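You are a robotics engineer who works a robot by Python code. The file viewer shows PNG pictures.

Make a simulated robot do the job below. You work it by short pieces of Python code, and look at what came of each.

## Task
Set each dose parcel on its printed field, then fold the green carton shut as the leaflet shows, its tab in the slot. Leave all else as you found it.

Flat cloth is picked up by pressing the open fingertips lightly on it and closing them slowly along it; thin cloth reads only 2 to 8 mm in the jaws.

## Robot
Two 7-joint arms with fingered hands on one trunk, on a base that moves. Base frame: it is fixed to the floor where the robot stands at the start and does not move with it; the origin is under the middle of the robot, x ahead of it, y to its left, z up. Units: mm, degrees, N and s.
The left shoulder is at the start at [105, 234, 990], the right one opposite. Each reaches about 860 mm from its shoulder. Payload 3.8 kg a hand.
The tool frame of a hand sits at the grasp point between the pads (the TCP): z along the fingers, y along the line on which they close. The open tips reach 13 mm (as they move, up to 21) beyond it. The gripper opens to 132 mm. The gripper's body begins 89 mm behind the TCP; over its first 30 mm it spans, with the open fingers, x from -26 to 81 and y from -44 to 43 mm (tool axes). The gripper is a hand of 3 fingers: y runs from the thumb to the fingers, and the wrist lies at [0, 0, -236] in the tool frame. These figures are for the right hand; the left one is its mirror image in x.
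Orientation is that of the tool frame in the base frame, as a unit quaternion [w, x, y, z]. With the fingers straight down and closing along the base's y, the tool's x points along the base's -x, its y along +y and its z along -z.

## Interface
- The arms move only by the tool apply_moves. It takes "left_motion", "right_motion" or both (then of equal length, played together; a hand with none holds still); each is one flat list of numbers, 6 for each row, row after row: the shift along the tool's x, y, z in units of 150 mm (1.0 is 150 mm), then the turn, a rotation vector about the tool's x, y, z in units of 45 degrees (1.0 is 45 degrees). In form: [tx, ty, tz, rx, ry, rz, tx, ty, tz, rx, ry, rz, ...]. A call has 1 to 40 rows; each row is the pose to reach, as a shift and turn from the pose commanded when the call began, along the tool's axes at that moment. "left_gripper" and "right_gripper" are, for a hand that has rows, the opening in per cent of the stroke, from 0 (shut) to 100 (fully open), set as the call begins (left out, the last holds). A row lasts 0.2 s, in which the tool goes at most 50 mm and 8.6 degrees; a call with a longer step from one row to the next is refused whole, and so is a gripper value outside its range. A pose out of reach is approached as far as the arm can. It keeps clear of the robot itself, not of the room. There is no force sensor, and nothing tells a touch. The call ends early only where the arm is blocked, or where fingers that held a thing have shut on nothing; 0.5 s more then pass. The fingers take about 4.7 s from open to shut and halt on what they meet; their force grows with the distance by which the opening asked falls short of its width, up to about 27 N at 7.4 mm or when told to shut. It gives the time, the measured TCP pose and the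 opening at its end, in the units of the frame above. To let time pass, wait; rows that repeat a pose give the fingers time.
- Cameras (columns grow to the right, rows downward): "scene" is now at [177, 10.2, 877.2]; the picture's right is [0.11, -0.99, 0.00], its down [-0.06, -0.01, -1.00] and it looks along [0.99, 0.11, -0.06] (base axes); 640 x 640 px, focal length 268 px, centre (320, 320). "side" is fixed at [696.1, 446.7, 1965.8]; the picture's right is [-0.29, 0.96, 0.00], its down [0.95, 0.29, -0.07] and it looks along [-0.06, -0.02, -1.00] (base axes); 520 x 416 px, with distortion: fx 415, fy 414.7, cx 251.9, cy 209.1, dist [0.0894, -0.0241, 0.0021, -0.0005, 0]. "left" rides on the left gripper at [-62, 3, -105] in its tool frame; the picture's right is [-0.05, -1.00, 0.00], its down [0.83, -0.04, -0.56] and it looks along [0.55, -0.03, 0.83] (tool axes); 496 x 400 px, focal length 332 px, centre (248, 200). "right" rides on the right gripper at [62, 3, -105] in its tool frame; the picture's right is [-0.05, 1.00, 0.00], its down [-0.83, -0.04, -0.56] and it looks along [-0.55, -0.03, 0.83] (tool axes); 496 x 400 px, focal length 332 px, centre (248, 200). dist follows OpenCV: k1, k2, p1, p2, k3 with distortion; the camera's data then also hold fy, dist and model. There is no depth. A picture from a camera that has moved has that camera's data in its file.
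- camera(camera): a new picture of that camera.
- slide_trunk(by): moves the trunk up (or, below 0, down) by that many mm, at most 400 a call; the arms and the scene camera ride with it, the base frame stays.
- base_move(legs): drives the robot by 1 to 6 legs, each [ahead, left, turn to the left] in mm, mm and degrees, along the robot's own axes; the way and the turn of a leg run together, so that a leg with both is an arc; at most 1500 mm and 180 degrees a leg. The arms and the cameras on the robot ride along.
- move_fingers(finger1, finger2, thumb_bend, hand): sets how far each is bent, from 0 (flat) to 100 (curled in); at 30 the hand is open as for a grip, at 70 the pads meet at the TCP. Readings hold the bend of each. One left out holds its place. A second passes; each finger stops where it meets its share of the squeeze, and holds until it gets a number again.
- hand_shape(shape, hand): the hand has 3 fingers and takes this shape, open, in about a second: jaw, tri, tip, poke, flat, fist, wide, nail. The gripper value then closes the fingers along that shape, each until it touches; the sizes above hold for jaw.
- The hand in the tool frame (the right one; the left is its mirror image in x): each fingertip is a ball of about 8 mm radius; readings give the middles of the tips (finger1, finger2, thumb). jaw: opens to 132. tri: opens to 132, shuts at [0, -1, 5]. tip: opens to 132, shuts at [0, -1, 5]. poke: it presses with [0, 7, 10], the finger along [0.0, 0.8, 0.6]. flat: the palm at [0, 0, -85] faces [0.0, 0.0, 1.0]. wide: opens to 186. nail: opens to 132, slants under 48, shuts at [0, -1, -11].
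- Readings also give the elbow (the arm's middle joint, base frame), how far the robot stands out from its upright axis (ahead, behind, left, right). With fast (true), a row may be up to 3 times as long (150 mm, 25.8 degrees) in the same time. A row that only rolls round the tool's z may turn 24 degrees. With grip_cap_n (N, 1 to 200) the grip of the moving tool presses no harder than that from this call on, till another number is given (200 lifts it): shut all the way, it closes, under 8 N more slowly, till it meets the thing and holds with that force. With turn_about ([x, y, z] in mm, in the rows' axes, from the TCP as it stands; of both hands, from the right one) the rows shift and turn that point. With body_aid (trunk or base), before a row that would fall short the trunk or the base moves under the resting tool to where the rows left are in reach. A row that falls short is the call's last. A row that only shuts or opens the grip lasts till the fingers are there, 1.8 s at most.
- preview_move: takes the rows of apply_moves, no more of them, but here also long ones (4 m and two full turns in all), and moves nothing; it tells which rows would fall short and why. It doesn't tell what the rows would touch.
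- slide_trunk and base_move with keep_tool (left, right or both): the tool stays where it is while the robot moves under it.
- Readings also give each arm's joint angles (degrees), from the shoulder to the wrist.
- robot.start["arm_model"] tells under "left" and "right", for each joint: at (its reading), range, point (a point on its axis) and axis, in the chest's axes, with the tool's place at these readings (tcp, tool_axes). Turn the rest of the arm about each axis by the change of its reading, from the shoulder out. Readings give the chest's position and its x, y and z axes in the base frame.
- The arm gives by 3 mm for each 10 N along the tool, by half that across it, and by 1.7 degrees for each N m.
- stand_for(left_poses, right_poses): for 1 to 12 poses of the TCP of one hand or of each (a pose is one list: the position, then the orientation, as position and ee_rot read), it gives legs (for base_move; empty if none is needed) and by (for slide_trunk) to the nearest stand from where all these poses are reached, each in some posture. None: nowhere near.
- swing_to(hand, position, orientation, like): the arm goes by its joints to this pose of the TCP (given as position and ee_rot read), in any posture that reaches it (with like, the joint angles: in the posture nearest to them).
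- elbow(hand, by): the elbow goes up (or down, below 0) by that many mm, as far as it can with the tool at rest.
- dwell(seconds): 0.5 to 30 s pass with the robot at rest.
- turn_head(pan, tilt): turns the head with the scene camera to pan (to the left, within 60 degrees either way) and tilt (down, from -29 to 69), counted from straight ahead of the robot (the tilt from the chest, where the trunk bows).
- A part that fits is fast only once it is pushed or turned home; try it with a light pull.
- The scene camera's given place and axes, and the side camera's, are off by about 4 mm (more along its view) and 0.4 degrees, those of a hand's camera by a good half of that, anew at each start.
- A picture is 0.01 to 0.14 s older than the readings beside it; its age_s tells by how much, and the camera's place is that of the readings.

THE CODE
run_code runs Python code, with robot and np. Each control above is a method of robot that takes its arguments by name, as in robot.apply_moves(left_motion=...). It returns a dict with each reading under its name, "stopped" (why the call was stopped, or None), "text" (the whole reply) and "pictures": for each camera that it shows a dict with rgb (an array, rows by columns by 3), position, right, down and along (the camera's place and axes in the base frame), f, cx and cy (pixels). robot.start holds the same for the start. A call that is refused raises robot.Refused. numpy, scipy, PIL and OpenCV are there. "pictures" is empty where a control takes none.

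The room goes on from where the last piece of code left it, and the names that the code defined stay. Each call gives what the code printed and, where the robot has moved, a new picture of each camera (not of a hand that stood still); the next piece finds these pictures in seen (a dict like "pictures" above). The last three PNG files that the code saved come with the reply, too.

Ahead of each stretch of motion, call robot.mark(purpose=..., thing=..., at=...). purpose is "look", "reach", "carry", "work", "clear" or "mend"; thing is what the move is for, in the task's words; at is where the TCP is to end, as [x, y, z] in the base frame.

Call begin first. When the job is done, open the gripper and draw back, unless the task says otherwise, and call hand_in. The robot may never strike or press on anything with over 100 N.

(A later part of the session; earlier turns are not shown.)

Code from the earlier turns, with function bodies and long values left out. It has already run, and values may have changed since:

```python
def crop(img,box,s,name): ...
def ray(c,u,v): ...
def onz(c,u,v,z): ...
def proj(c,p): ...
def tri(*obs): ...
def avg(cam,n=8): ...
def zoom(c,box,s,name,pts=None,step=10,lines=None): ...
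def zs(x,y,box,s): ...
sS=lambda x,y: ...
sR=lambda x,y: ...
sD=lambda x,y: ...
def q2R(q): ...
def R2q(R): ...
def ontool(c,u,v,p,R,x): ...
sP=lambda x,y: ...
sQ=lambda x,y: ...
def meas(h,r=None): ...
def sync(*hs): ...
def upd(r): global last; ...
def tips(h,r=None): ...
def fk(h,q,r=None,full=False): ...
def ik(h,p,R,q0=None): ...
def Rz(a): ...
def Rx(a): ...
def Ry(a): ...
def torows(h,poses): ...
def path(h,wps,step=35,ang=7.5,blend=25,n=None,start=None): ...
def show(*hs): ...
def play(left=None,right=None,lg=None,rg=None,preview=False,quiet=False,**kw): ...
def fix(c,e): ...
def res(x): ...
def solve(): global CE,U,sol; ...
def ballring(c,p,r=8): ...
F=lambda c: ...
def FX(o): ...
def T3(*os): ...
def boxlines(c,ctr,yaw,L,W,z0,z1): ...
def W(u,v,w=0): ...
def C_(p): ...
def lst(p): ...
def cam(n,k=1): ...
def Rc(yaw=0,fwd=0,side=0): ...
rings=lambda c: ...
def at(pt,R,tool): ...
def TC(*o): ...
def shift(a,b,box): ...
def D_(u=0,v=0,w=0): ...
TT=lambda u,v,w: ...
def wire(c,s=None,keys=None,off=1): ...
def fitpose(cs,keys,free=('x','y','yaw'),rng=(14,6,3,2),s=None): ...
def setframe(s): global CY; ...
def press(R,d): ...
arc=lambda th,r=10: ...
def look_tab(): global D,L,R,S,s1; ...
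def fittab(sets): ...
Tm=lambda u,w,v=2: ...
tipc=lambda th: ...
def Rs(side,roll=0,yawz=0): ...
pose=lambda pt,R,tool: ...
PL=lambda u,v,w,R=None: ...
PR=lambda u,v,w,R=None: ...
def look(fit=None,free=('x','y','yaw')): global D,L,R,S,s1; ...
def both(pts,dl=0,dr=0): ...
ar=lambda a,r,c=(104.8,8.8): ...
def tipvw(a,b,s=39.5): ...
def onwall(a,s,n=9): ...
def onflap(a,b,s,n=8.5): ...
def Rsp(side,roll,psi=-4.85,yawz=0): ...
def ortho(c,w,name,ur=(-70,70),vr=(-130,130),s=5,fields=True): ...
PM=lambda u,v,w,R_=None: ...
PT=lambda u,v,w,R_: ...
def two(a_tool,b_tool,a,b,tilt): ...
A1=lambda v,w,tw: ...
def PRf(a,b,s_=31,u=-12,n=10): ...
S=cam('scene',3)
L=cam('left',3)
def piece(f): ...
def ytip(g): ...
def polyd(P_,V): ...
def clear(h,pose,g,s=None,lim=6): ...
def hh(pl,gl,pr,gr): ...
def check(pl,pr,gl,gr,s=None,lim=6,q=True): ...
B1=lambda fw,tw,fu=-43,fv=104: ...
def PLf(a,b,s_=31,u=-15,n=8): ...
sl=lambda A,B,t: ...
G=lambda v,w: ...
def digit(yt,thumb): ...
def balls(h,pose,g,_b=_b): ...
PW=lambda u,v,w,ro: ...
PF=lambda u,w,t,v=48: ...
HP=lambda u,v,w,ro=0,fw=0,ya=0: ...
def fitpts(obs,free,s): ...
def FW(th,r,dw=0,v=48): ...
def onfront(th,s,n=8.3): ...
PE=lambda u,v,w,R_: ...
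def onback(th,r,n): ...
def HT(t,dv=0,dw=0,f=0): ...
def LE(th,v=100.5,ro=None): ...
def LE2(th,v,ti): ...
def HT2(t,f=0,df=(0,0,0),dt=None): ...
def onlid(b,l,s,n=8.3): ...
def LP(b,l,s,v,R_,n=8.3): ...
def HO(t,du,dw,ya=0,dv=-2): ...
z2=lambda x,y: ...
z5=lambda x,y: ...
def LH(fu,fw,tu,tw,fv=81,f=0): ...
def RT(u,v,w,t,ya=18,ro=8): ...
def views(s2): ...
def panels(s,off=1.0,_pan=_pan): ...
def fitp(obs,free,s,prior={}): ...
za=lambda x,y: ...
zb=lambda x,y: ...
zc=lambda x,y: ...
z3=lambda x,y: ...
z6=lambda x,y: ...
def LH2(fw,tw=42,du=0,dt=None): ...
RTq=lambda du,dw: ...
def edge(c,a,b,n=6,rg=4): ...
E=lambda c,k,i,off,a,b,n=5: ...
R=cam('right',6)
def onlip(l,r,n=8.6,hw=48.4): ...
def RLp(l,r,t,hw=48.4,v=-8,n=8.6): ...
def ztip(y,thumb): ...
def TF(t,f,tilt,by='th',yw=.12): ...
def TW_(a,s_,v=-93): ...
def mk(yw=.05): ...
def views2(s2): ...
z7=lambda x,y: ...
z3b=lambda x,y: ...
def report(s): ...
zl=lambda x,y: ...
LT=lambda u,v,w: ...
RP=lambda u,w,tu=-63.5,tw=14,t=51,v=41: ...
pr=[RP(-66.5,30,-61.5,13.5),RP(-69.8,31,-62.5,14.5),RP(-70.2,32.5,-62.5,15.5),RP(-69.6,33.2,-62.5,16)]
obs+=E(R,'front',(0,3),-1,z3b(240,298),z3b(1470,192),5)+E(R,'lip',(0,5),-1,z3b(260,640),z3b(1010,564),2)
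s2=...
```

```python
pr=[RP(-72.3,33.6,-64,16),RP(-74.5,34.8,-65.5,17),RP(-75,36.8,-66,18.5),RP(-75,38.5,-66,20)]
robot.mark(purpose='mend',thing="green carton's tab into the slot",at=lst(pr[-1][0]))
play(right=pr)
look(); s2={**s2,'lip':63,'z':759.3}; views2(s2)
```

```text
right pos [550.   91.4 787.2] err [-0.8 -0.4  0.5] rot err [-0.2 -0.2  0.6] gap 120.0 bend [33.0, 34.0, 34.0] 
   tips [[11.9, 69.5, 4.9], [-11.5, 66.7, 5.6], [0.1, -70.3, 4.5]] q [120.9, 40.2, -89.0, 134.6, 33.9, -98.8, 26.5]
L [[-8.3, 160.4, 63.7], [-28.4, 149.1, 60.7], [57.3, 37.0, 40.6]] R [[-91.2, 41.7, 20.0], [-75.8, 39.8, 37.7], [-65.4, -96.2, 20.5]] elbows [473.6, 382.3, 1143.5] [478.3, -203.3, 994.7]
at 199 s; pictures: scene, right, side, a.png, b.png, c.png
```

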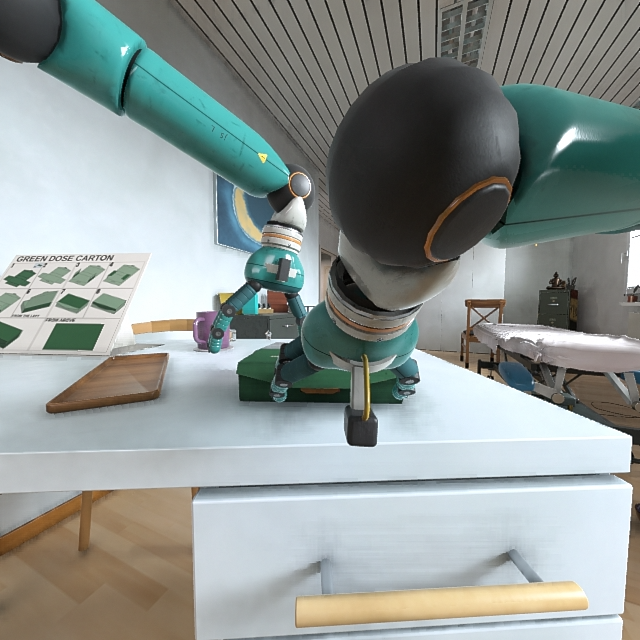

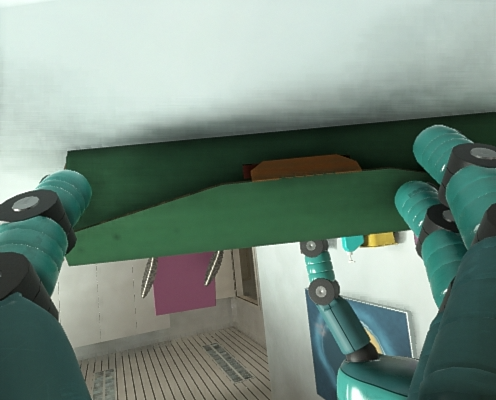

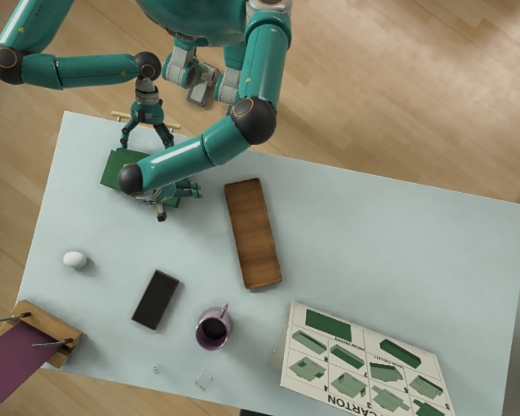

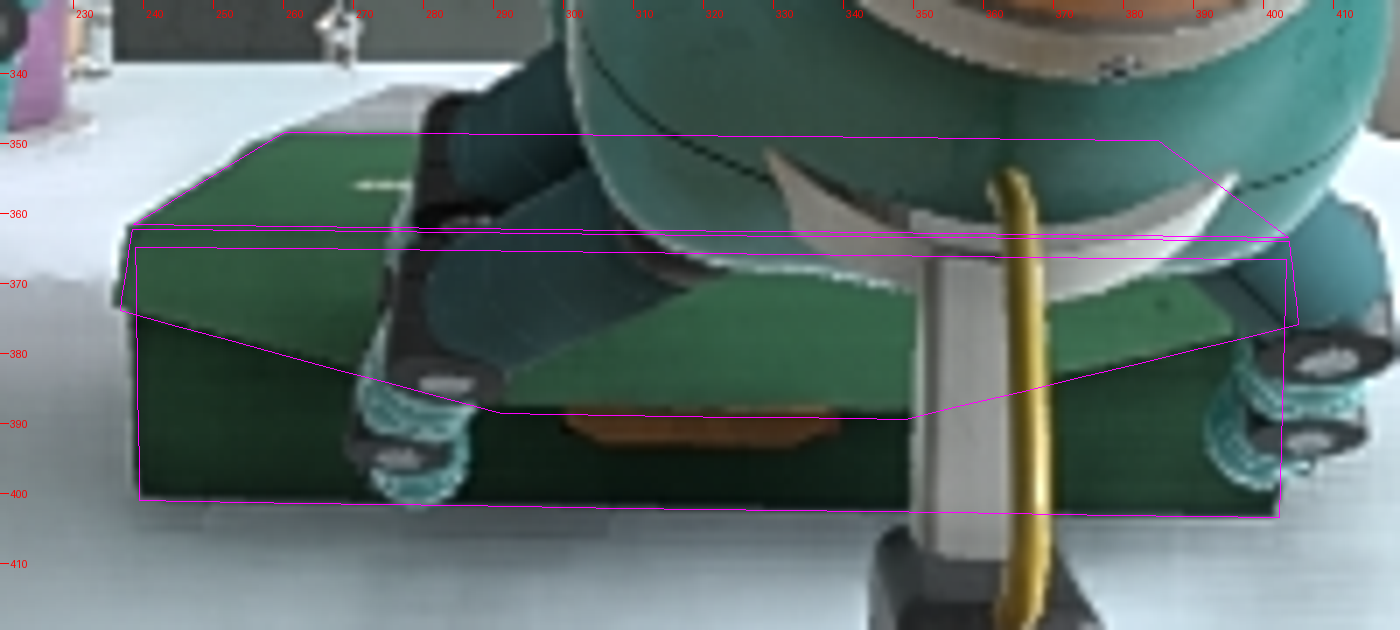

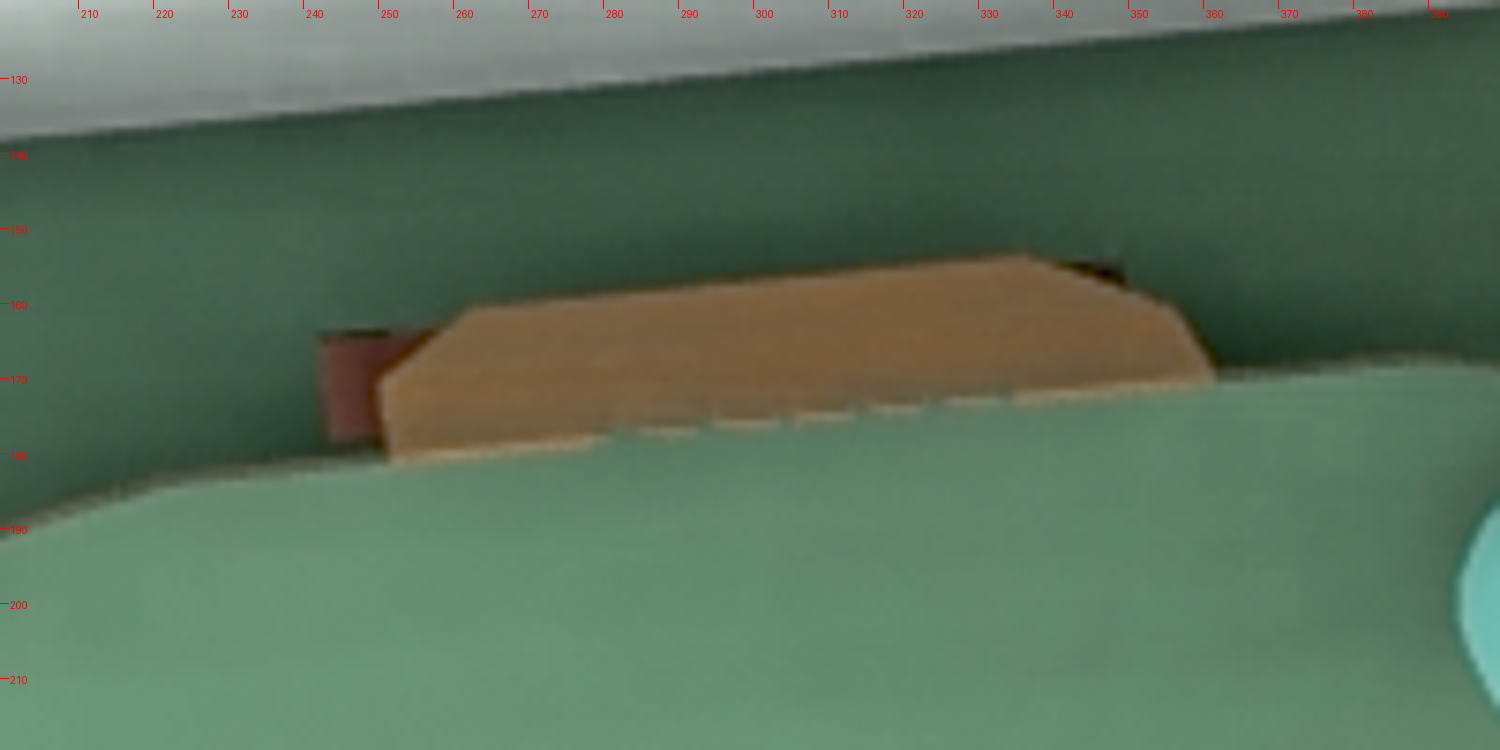

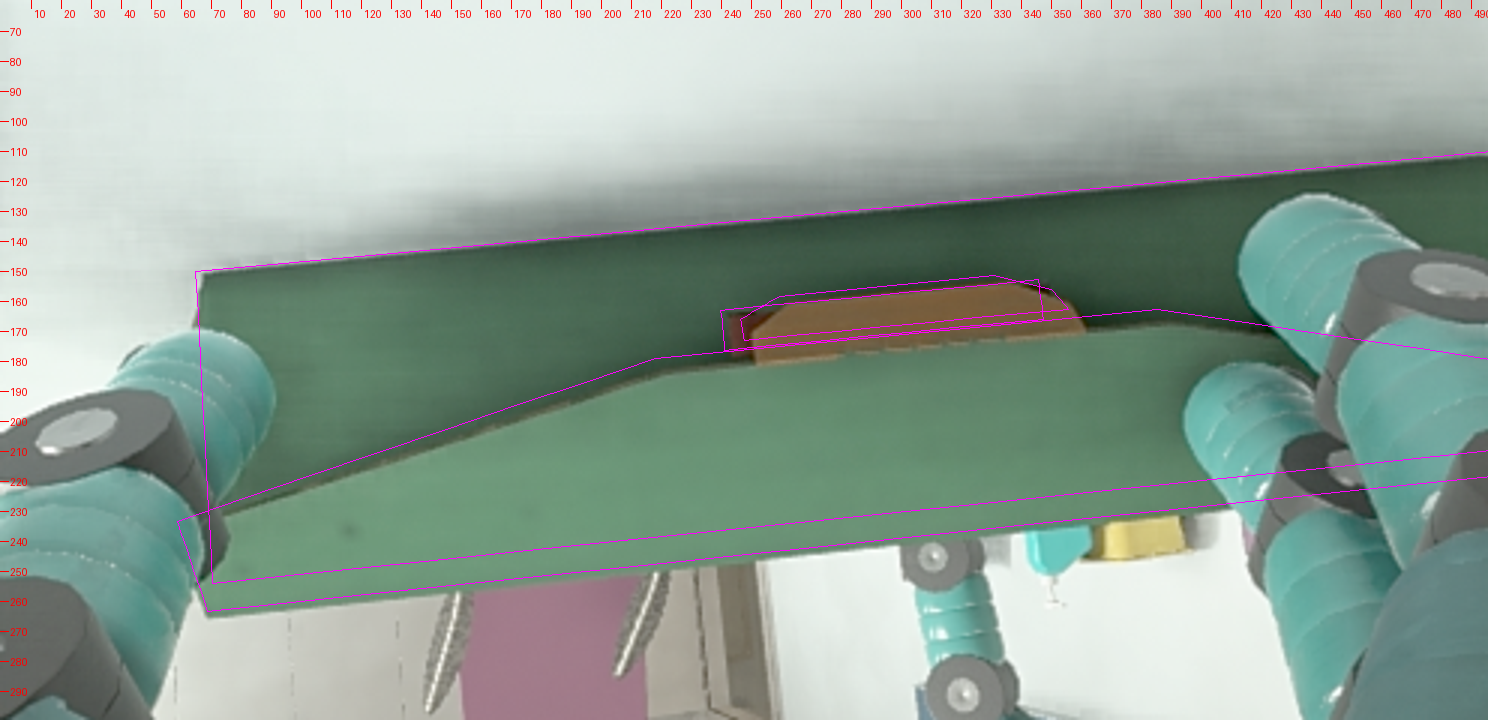

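```python
obs=[(R,'front',0,-1,z3b(203,273)),(R,'front_slot',0,-1,z7(316,332)),(R,'front_slot',1,-1,z7(328,443)),(R,'front_slot',3,-1,z7(1120,259)),(R,'tab',2,-1,z7(468,306)),(R,'tab',3,-1,z7(1020,253)),(R,'tab',1,-1,z7(378,382)),(R,'tab',4,-1,z7(1172,306)),(R,'lip',2,-1,z7(168,486)),(R,'lip',3,-1,z7(1430,364)),(R,'lip',0,-1,z3b(206,618))]
obs+=E(R,'front',(0,3),-1,z3b(240,270),z3b(1470,156),5)+E(R,'lip',(0,5),-1,z3b(260,613),z3b(1000,531),2)
s2=fitp(obs,('x','y','z','yaw','front','back','lid','lip','tab','rol'),{**s2,'lip':55,'rol':.01},prior={'back':(91,2),'front':(88.5,1.5),'tab':(84,2)}); report(s2)
zoom(S,(200,290,440,430),6,'a.png',lines=wire(S,s2,['front','wr','wl','lid','lip','front_slot'],-1))
```

```text
{'x': (631.4, 1.0), 'y': (116.8, 0.6), 'z': (760.0, 0.5), 'yaw': (0.2, 0.5), 'front': (88.6, 1.4), 'back': (91.3, 1.2), 'lid': (87.9, 1.3), 'lip': (58.1, 1.4), 'tab': (83.0, 1.6), 'rol': (-0.1, 0.2)} 
 [-1.2, -0.0, 0.3, -0.0, 0.1, -1.5, -1.0, -0.2, 0.6, 0.5, 0.3, 0.7, -0.4, -0.7, -0.4, -0.6, -1.1, -0.1, 1.2, -0.3, 2.0, 0.2, 0.1, -0.4, -0.3, -0.5, -0.6, 0.1, -0.2, 0.1, 0.0, -0.5]
hinge [-55.1  51. ] tab root [-72.   24.7] tip [-62.   16.4] slot [[-52.6, 14.4], [-52.8, 20.5]] wall top [-53.5  47.2]
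at 199 s; pictures: a.png
```

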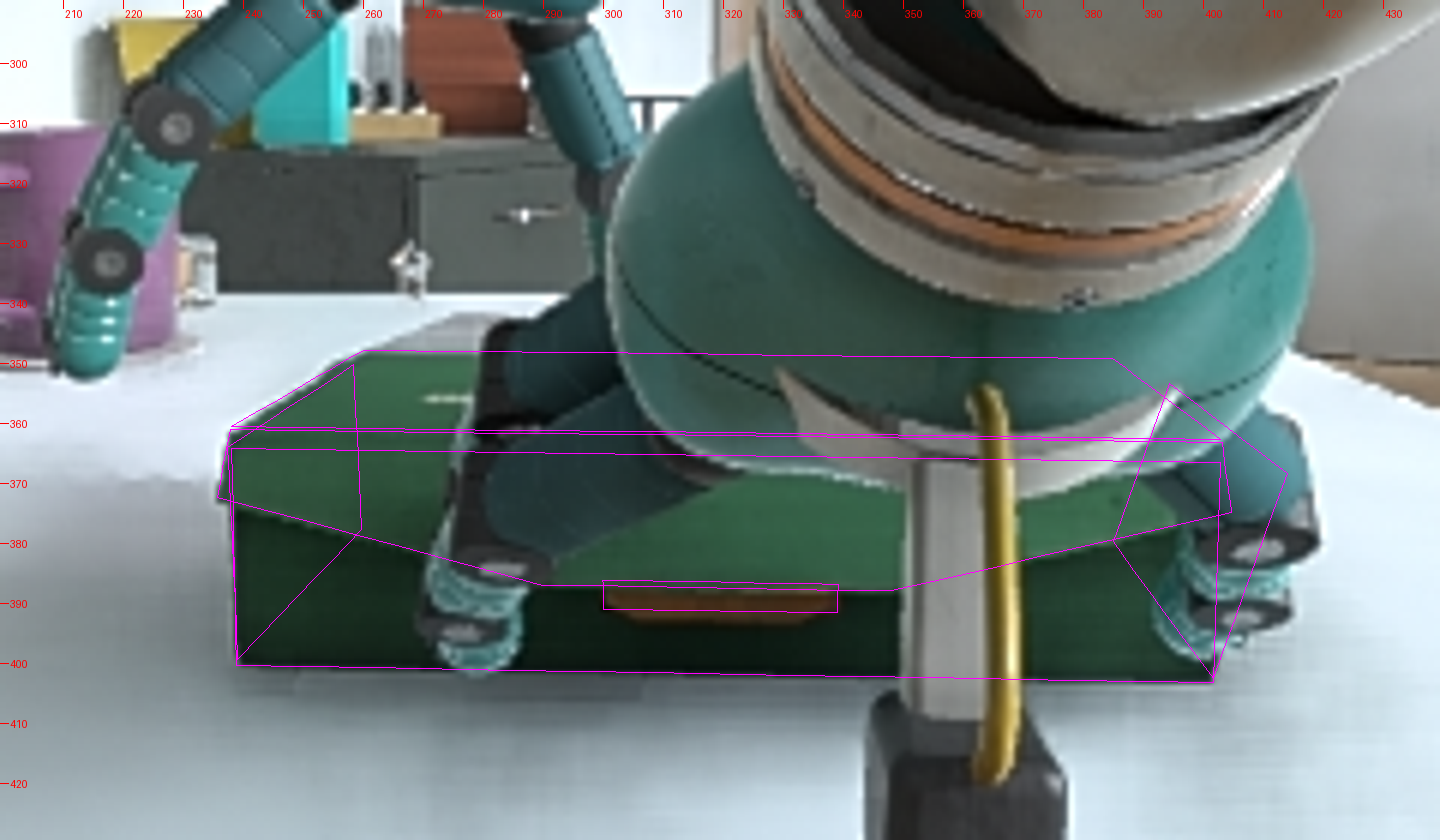

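```python
pr=[RP(-73,38.7,-64.8,20),RP(-70.8,38.7,-63.3,20),RP(-68.6,38.4,-62,20)]
robot.mark(purpose='work',thing="green carton's tab into the slot",at=lst(pr[-1][0]))
play(right=pr)
look(); s2={**s2,'lip':69,'lid':86.7}; views2(s2)
```

```text
right pos [555.3  92.7 787.7] err [-0.7  1.2  1. ] rot err [0.  0.  0.9] gap 120.8 bend [33.0, 32.0, 34.0] 
   tips [[11.9, 69.5, 4.9], [-12.0, 70.7, 5.5], [0.1, -70.3, 4.5]] q [120.9, 40.0, -88.6, 133.6, 34.3, -98.7, 26.5]
L [[-8.0, 160.6, 63.8], [-28.1, 149.2, 60.7], [57.9, 36.7, 41.4]] R [[-85.3, 43.5, 20.7], [-70.0, 45.3, 39.1], [-61.0, -94.7, 20.7]] elbows [473.6, 382.3, 1143.5] [476.8, -200.0, 995.2]
at 200 s; pictures: scene, right, side, a.png, b.png, c.png
```

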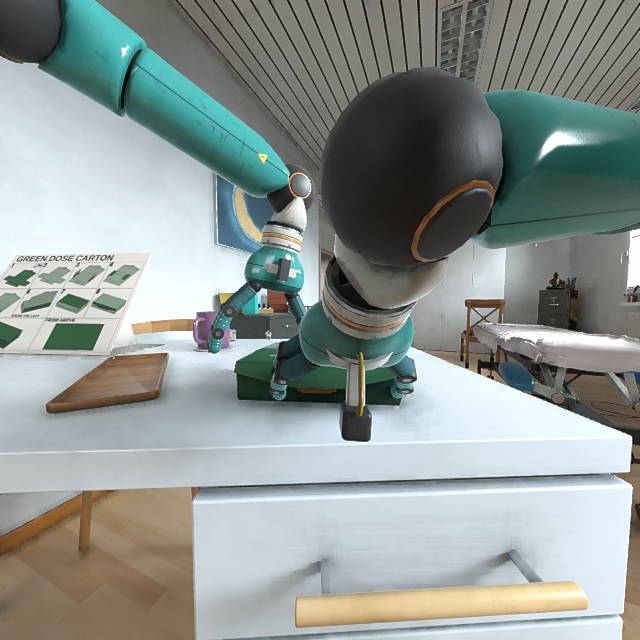

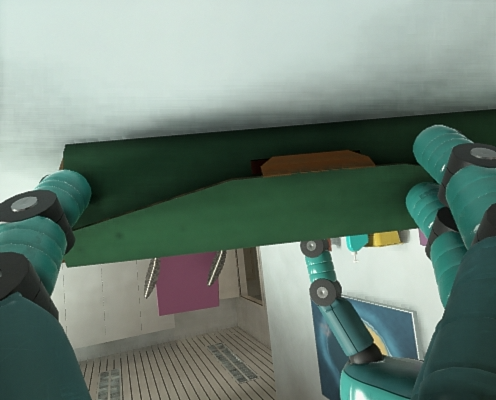

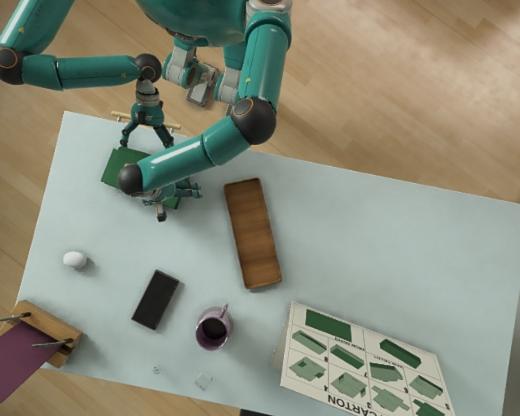

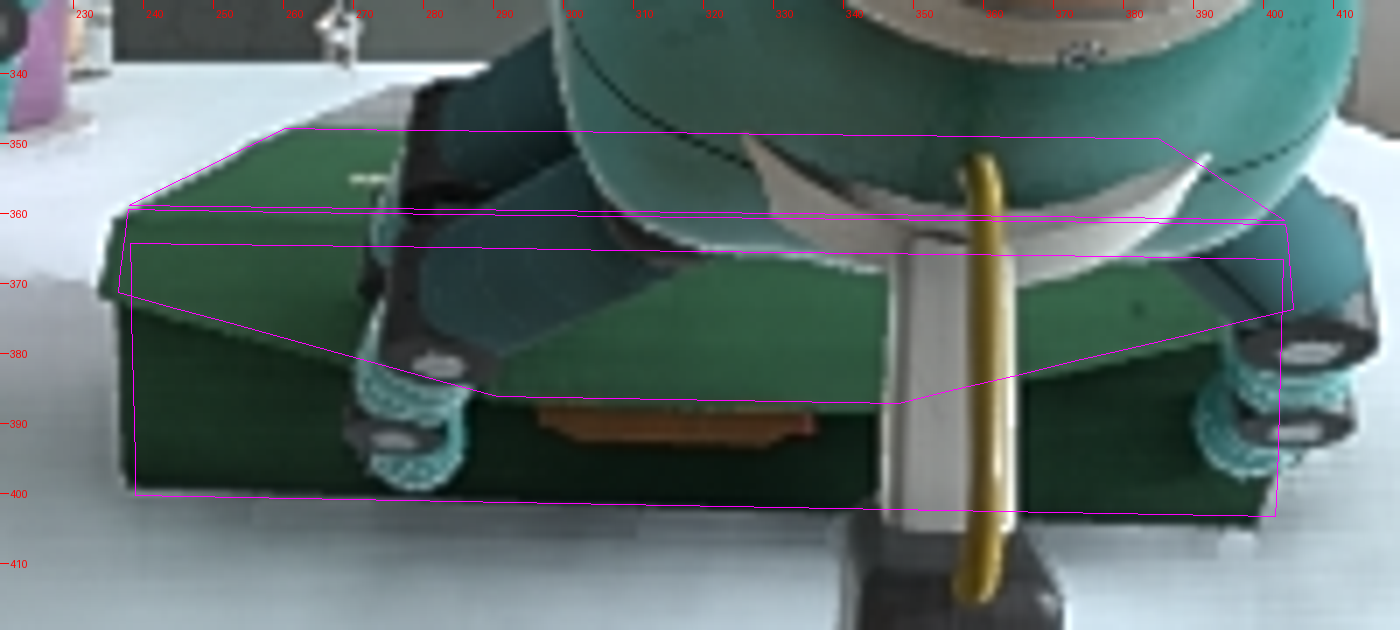

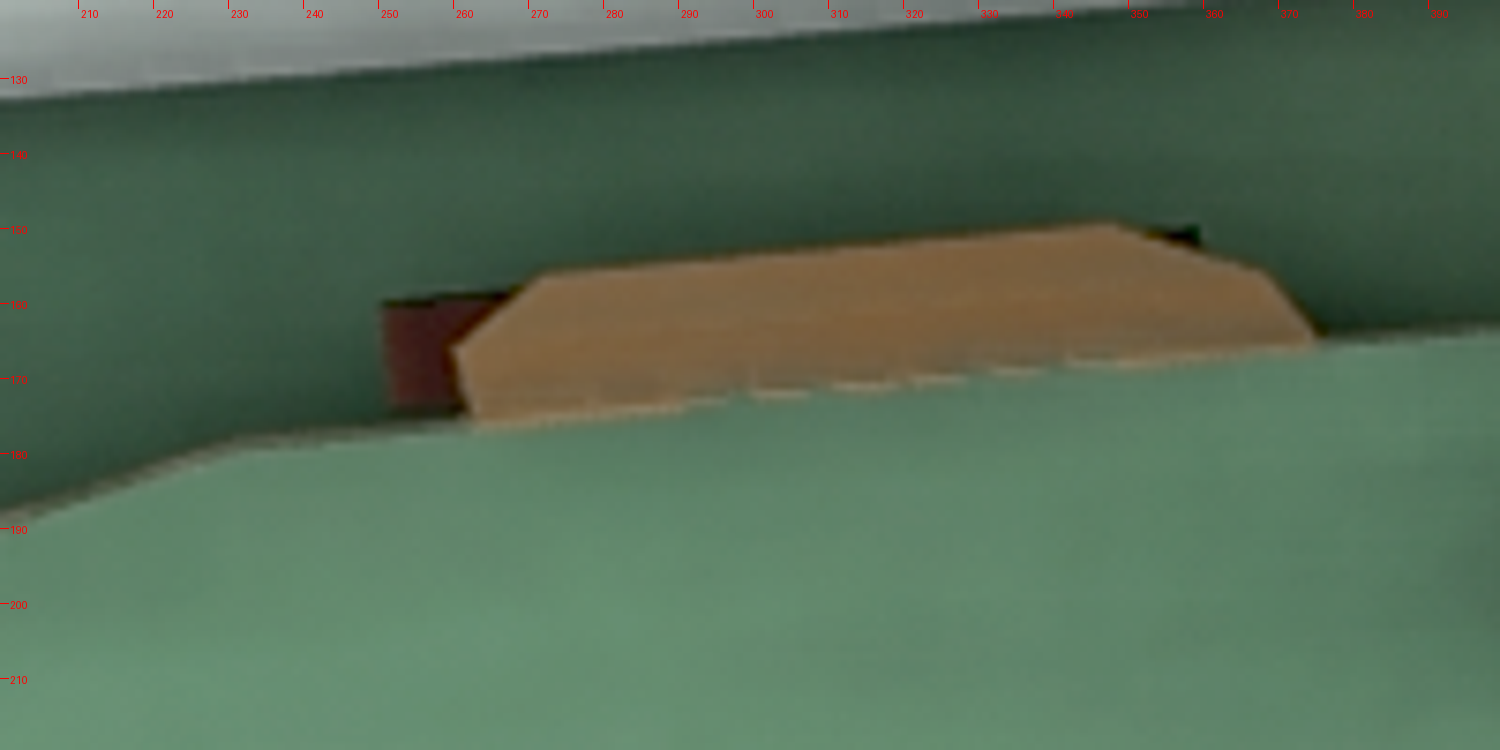

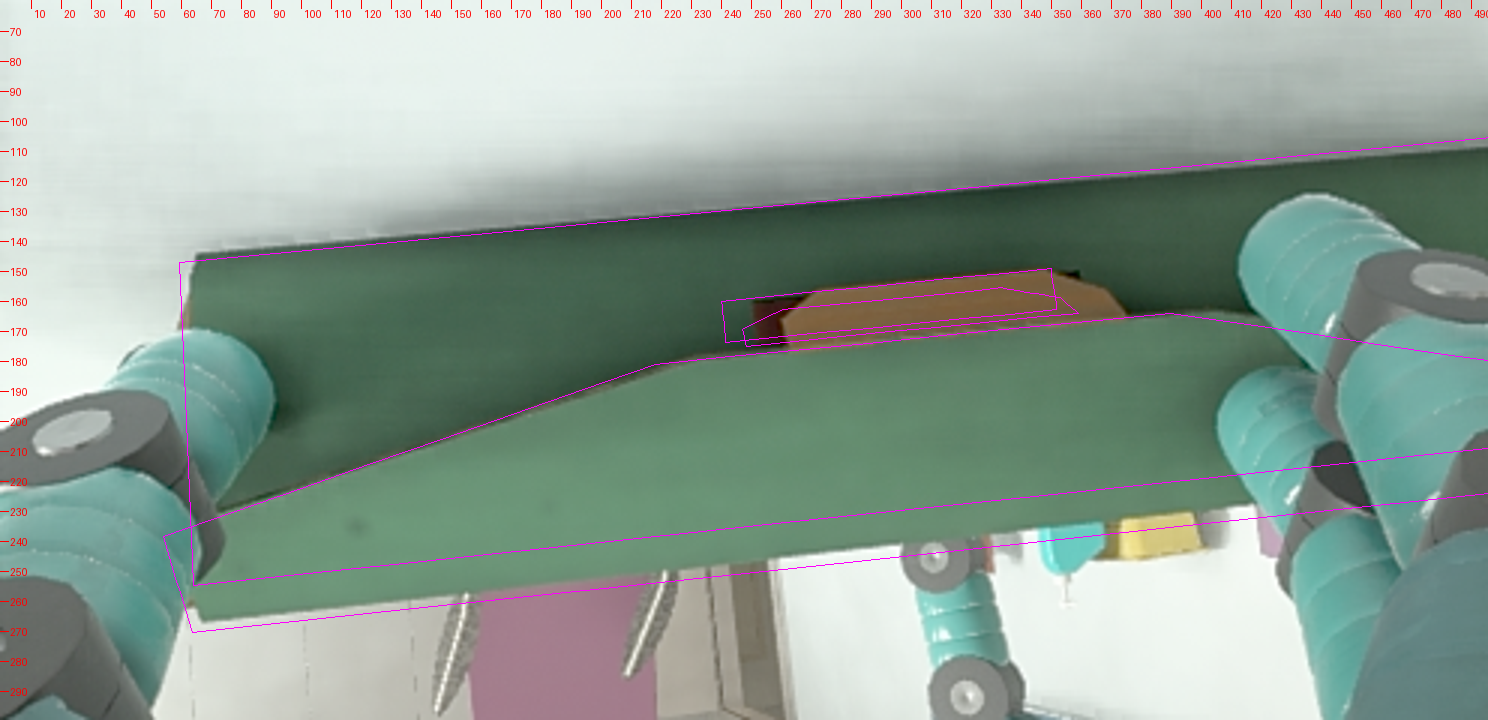

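```python
obs=[(R,'front',0,-1,z3b(196,255)),(R,'front_slot',0,-1,z7(379,300)),(R,'front_slot',1,-1,z7(391,413)),(R,'front_slot',3,-1,z7(1197,226)),(R,'tab',2,-1,z7(540,272)),(R,'tab',3,-1,z7(1106,221)),(R,'tab',1,-1,z7(451,348)),(R,'tab',4,-1,z7(1266,272)),(R,'lip',2,-1,z7(240,450)),(R,'lip',(2,3),-1,z7(1480,334)),(R,'lip',0,-1,z3b(201,622))]
obs+=E(R,'front',(0,3),-1,z3b(240,251),z3b(1470,149),5)+E(R,'lip',(0,5),-1,z3b(260,617),z3b(1000,535),2)
s2=fitp(obs,('x','y','z','yaw','front','back','lid','lip','tab','rol'),{**s2,'lip':58,'rol':.01},prior={'back':(91,2),'front':(88.5,1.5),'tab':(84,2)}); report(s2)
def rel(s):
    M={k:(v-[s['x'],s['y'],s['z']])@Rz(s['yaw']) for k,v in panels({**s,'rol':0,'pit':0},0).items()}
    T=(np.r_[tips('right'),tips('left')]-[s['x'],s['y'],s['z']])@Rz(s['yaw']); d=M['lip'][0]-T[1]; a=np.radians(s['back']+s['lid']+s['lip']-180)
    print(T.round(1).tolist(),'lip abs %.1f r %.1f n %.1f'%(np.degrees(a),d[0]*np.cos(a)+d[2]*np.sin(a),d[0]*np.sin(a)-d[2]*np.cos(a)))
rel(s2)
views(s2)
```

```text
{'x': (631.1, 0.8), 'y': (118.7, 0.5), 'z': (760.5, 0.5), 'yaw': (-2.3, 0.5), 'front': (88.6, 1.4), 'back': (91.5, 1.1), 'lid': (87.6, 1.2), 'lip': (59.0, 1.4), 'tab': (83.4, 1.5), 'rol': (-0.2, 0.2)} 
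 [-1.2, -0.1, -0.2, -0.2, -0.3, -1.4, -0.5, -0.0, 0.9, 0.5, 0.5, 0.7, 0.0, -0.9, 0.2, -0.6, -0.9, -0.1, 0.1, 1.6, 0.1, -0.4, -0.2, -0.6, -0.3, -0.4, 0.2, -0.6, 0.3, 0.1, -0.3]
hinge [-55.3  51.1] tab root [-71.8  24.6] tip [-61.6  16.5] slot [[-52.6, 14.4], [-52.8, 20.5]] wall top [-53.4  47.2]
[[-85.1, 40.6, 19.6], [-69.8, 42.0, 38.0], [-64.5, -98.2, 19.6], [-4.7, 155.5, 62.7], [-25.2, 144.7, 59.6], [57.8, 29.9, 40.3]] lip abs 58.1 r 18.8 n 5.4
at 200 s; pictures: a.png, b.png, c.png
```

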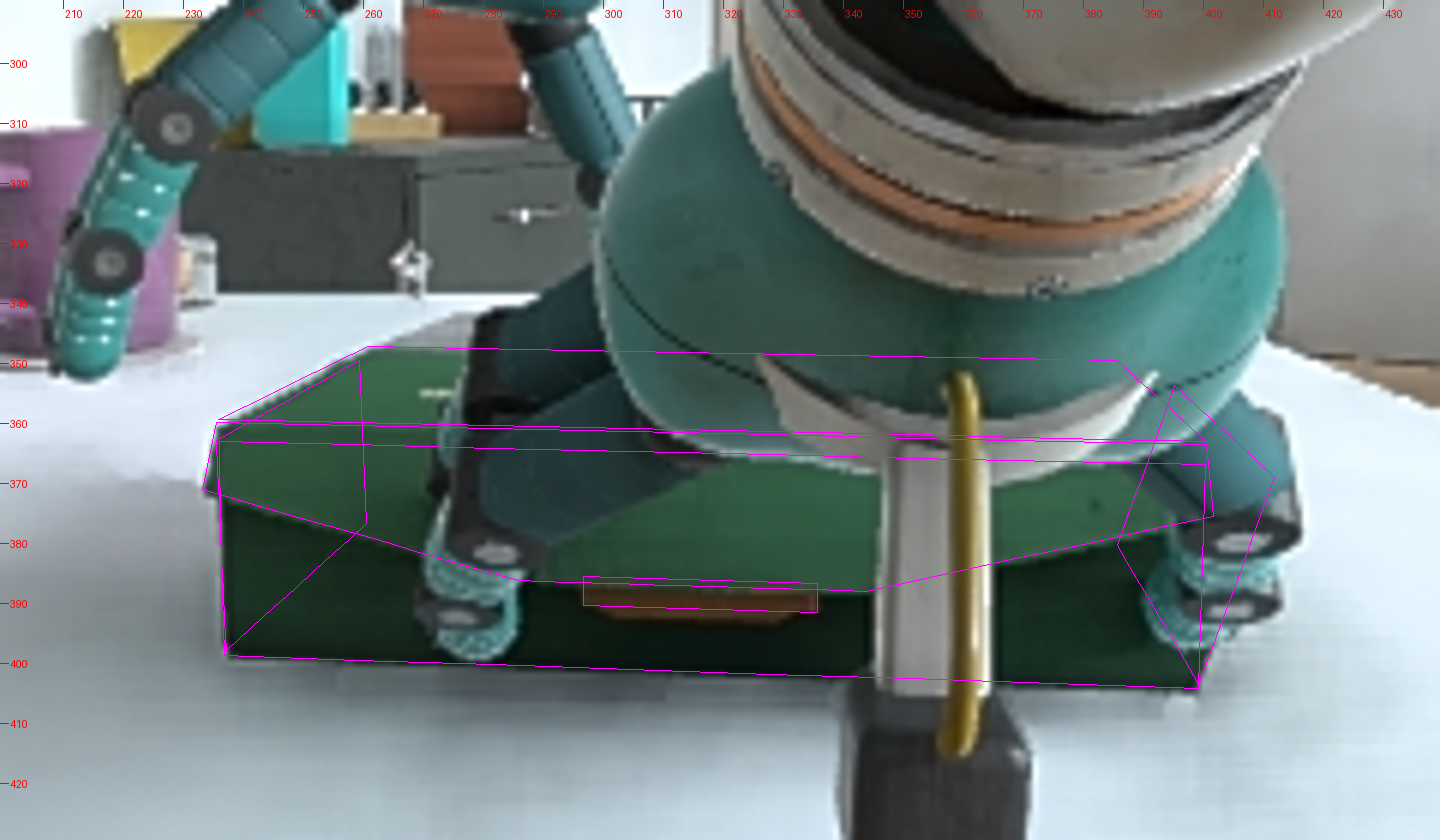

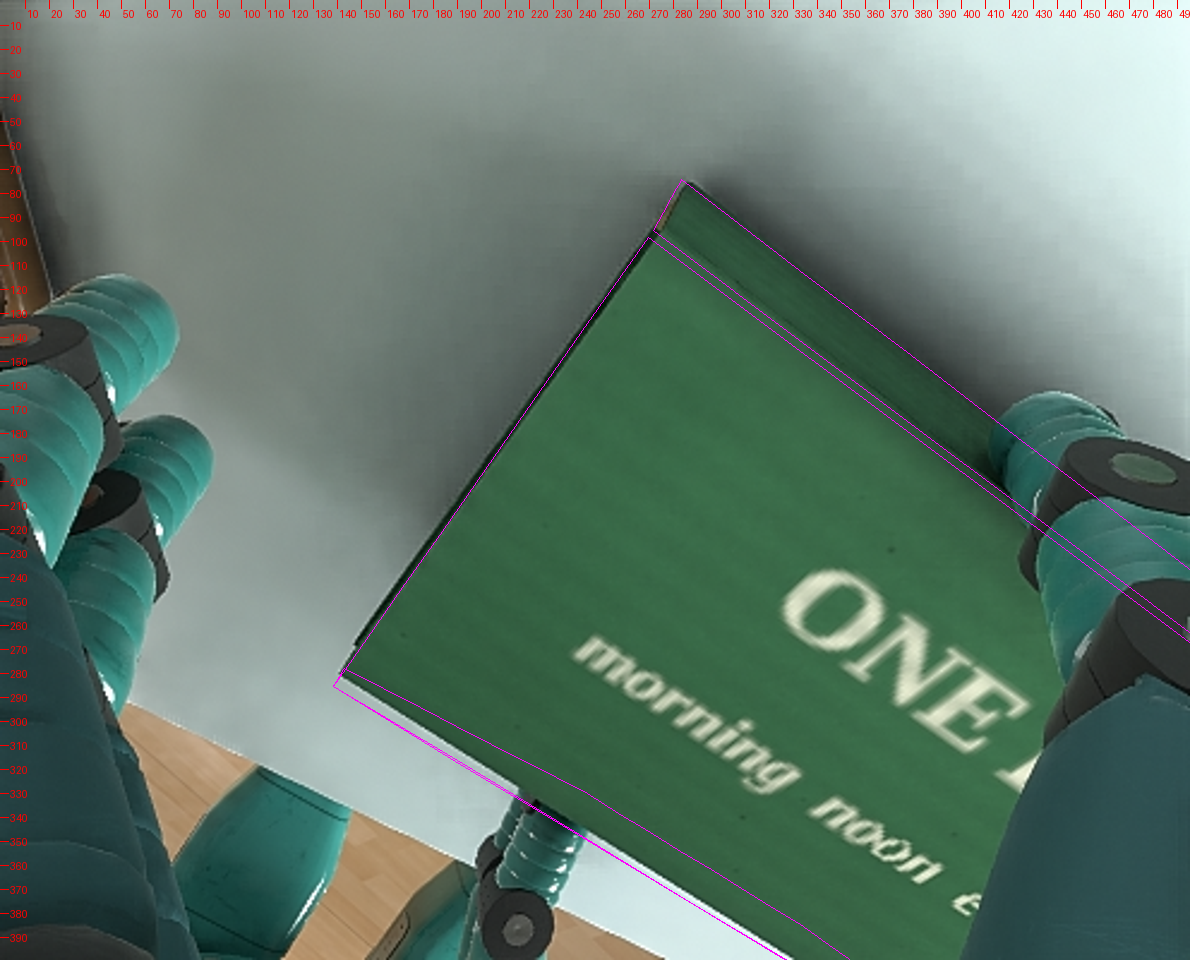

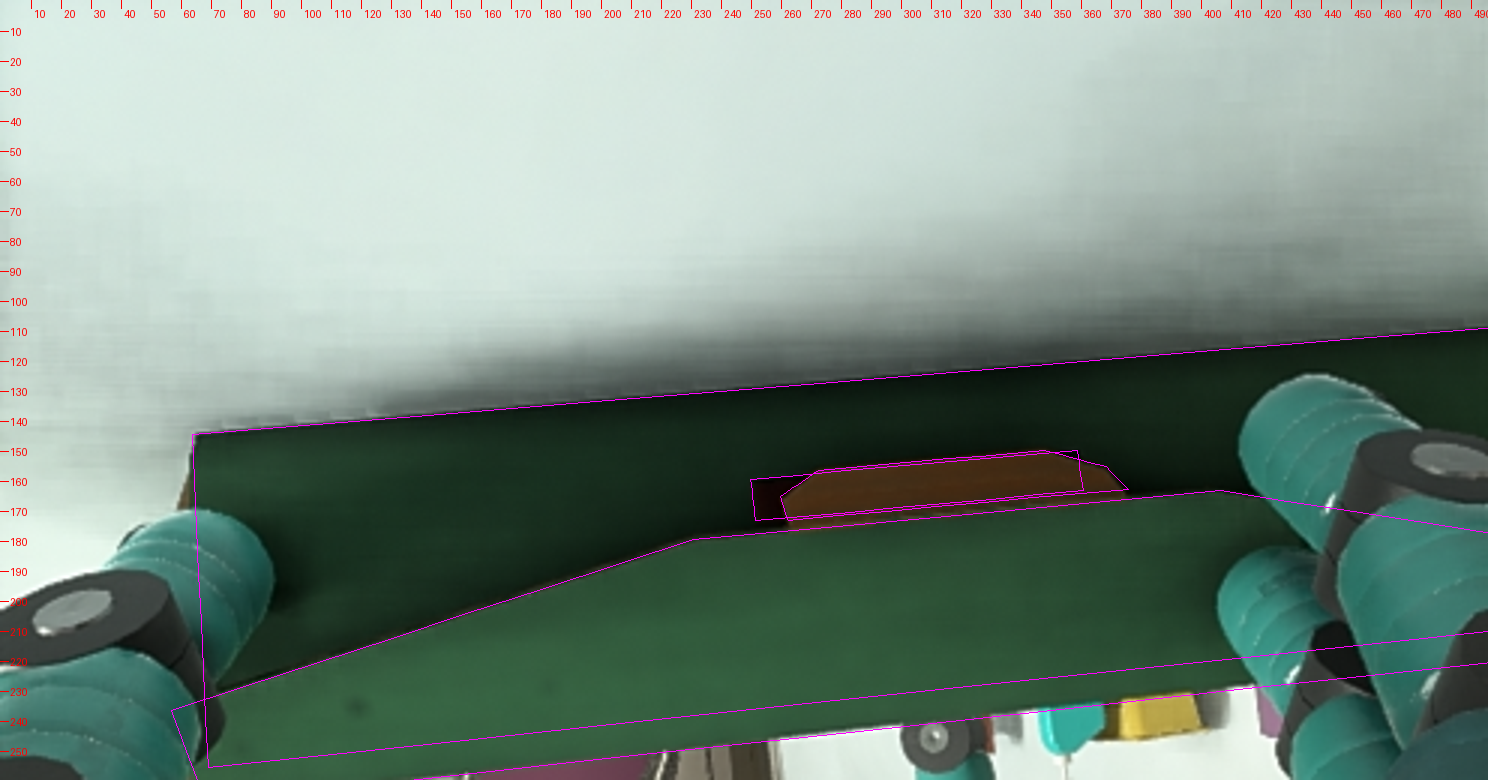

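```python
pr=[RP(-66.6,38.1,-61,19.7,v=40.3),RP(-64.6,37.7,-60.3,19.3,v=39.6),RP(-62.8,37.3,-59.6,19,v=39)]
robot.mark(purpose='work',thing="green carton's tab into the slot",at=lst(pr[-1][0]))
play(right=pr)
look(); s2={**s2,'lip':71}; views2(s2)
```

```text
right pos [557.5  91.3 788.2] err [-2.5  2.   2.5] rot err [ 0.3 -0.4  1.4] gap 121.0 bend [33.0, 32.0, 33.0] 
   tips [[11.9, 69.5, 4.9], [-12.2, 70.7, 4.4], [0.1, -70.3, 4.5]] q [120.6, 39.9, -88.6, 133.1, 34.1, -99.0, 26.9]
L [[-7.0, 160.3, 63.2], [-27.1, 148.9, 60.0], [61.2, 35.2, 40.1]] R [[-81.8, 42.5, 21.5], [-67.3, 43.9, 40.7], [-59.8, -96.1, 21.0]] elbows [478.1, 383.7, 1145.4] [474.8, -199.1, 992.5]
at 201 s; pictures: scene, side, a.png, b.png, c.png
```

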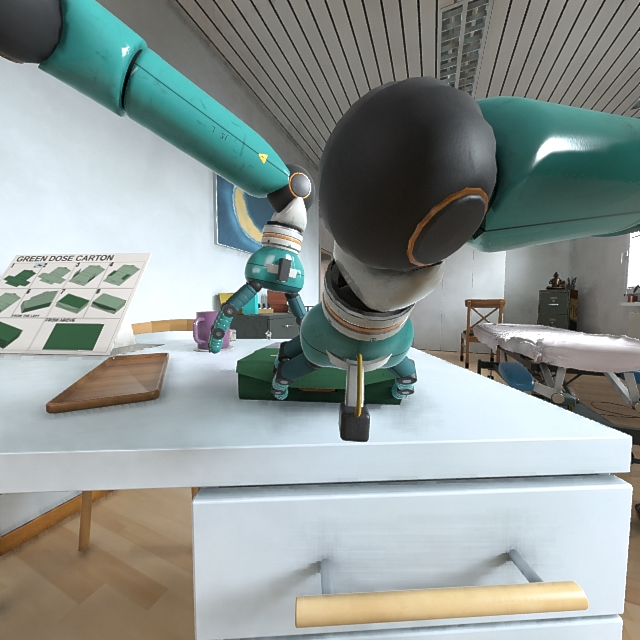

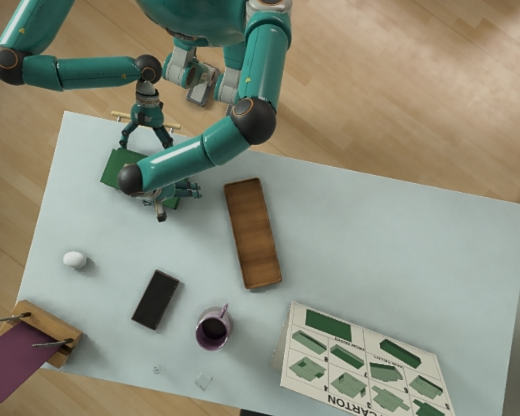

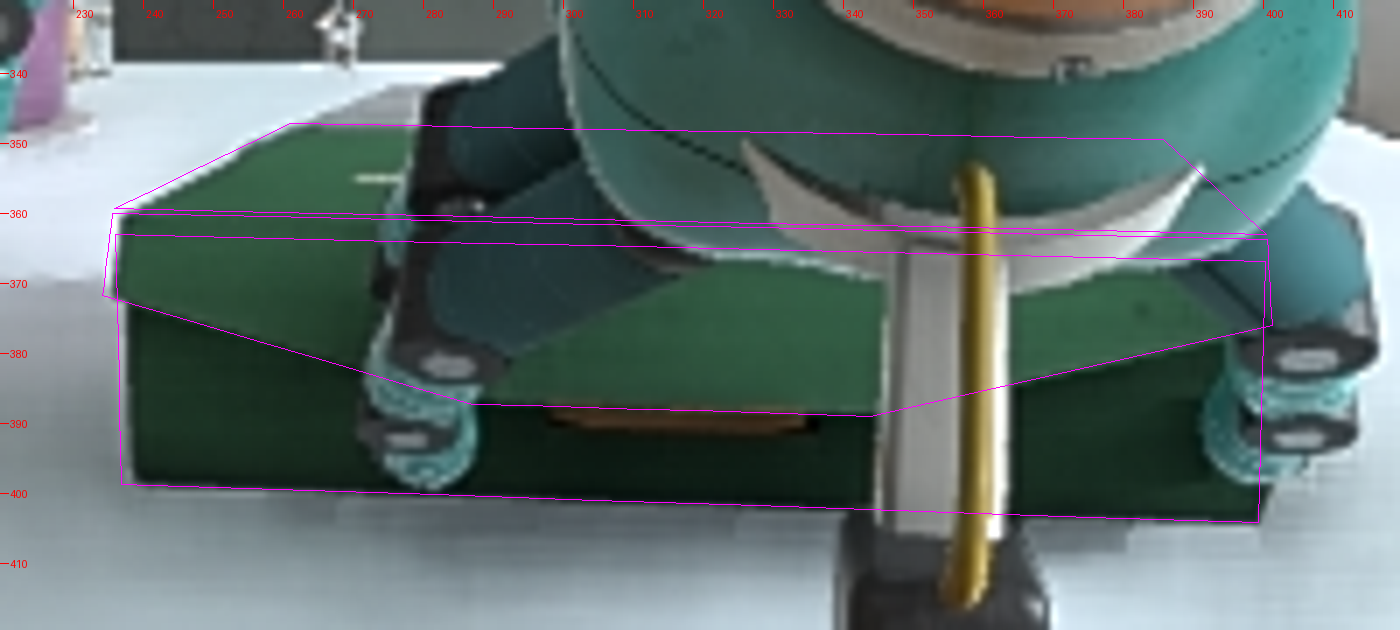

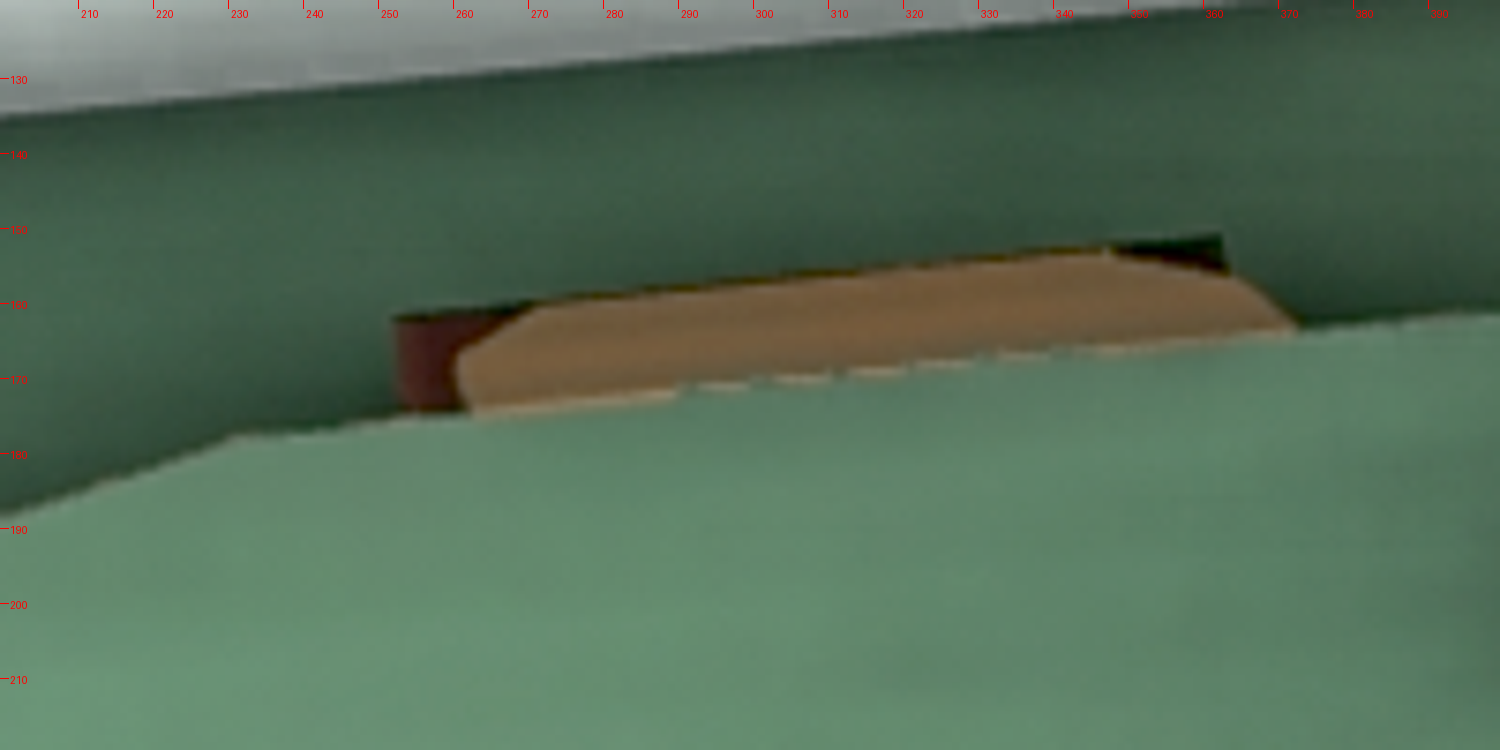

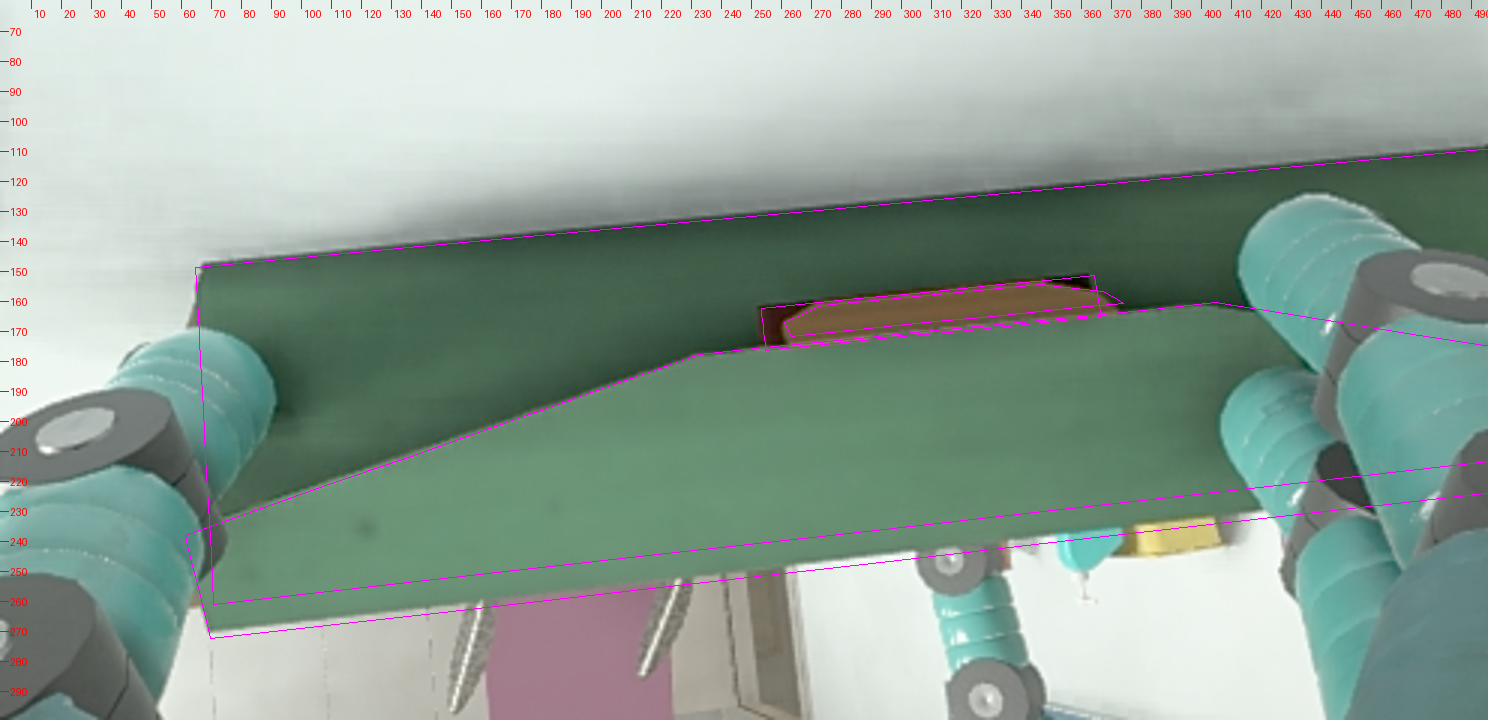

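```python
pr=[RP(-60.6,36.2,-59,18,v=38.7),RP(-58.8,34.8,-58.6,17,v=38.5),RP(-57.5,32.8,-58.3,15.5,v=38.5),RP(-56.6,30.5,-58,14,v=38.5)]
robot.mark(purpose='work',thing="green carton's tab into the slot",at=lst(pr[-1][0]))
play(right=pr)
look(); s2={**s2,'lip':86,'x':634,'lid':88.3}; views2(s2)
```

```text
right pos [559.2  90.1 783.3] err [-4.6  1.5  3.5] rot err [ 0.9 -0.6  2. ] gap 121.0 bend [33.0, 32.0, 34.0] 
   tips [[11.9, 69.5, 4.9], [-11.9, 70.8, 5.1], [0.1, -70.3, 4.5]] q [120.2, 39.1, -88.7, 131.9, 34.1, -99.7, 27.4]
L [[-6.3, 161.0, 63.6], [-26.3, 149.5, 60.5], [60.8, 37.8, 41.7]] R [[-78.4, 41.6, 16.4], [-63.6, 42.9, 35.0], [-59.7, -97.4, 16.2]] elbows [477.6, 380.3, 1144.2] [477.4, -197.0, 990.6]
at 203 s; pictures: scene, right, side, a.png, b.png, c.png
```

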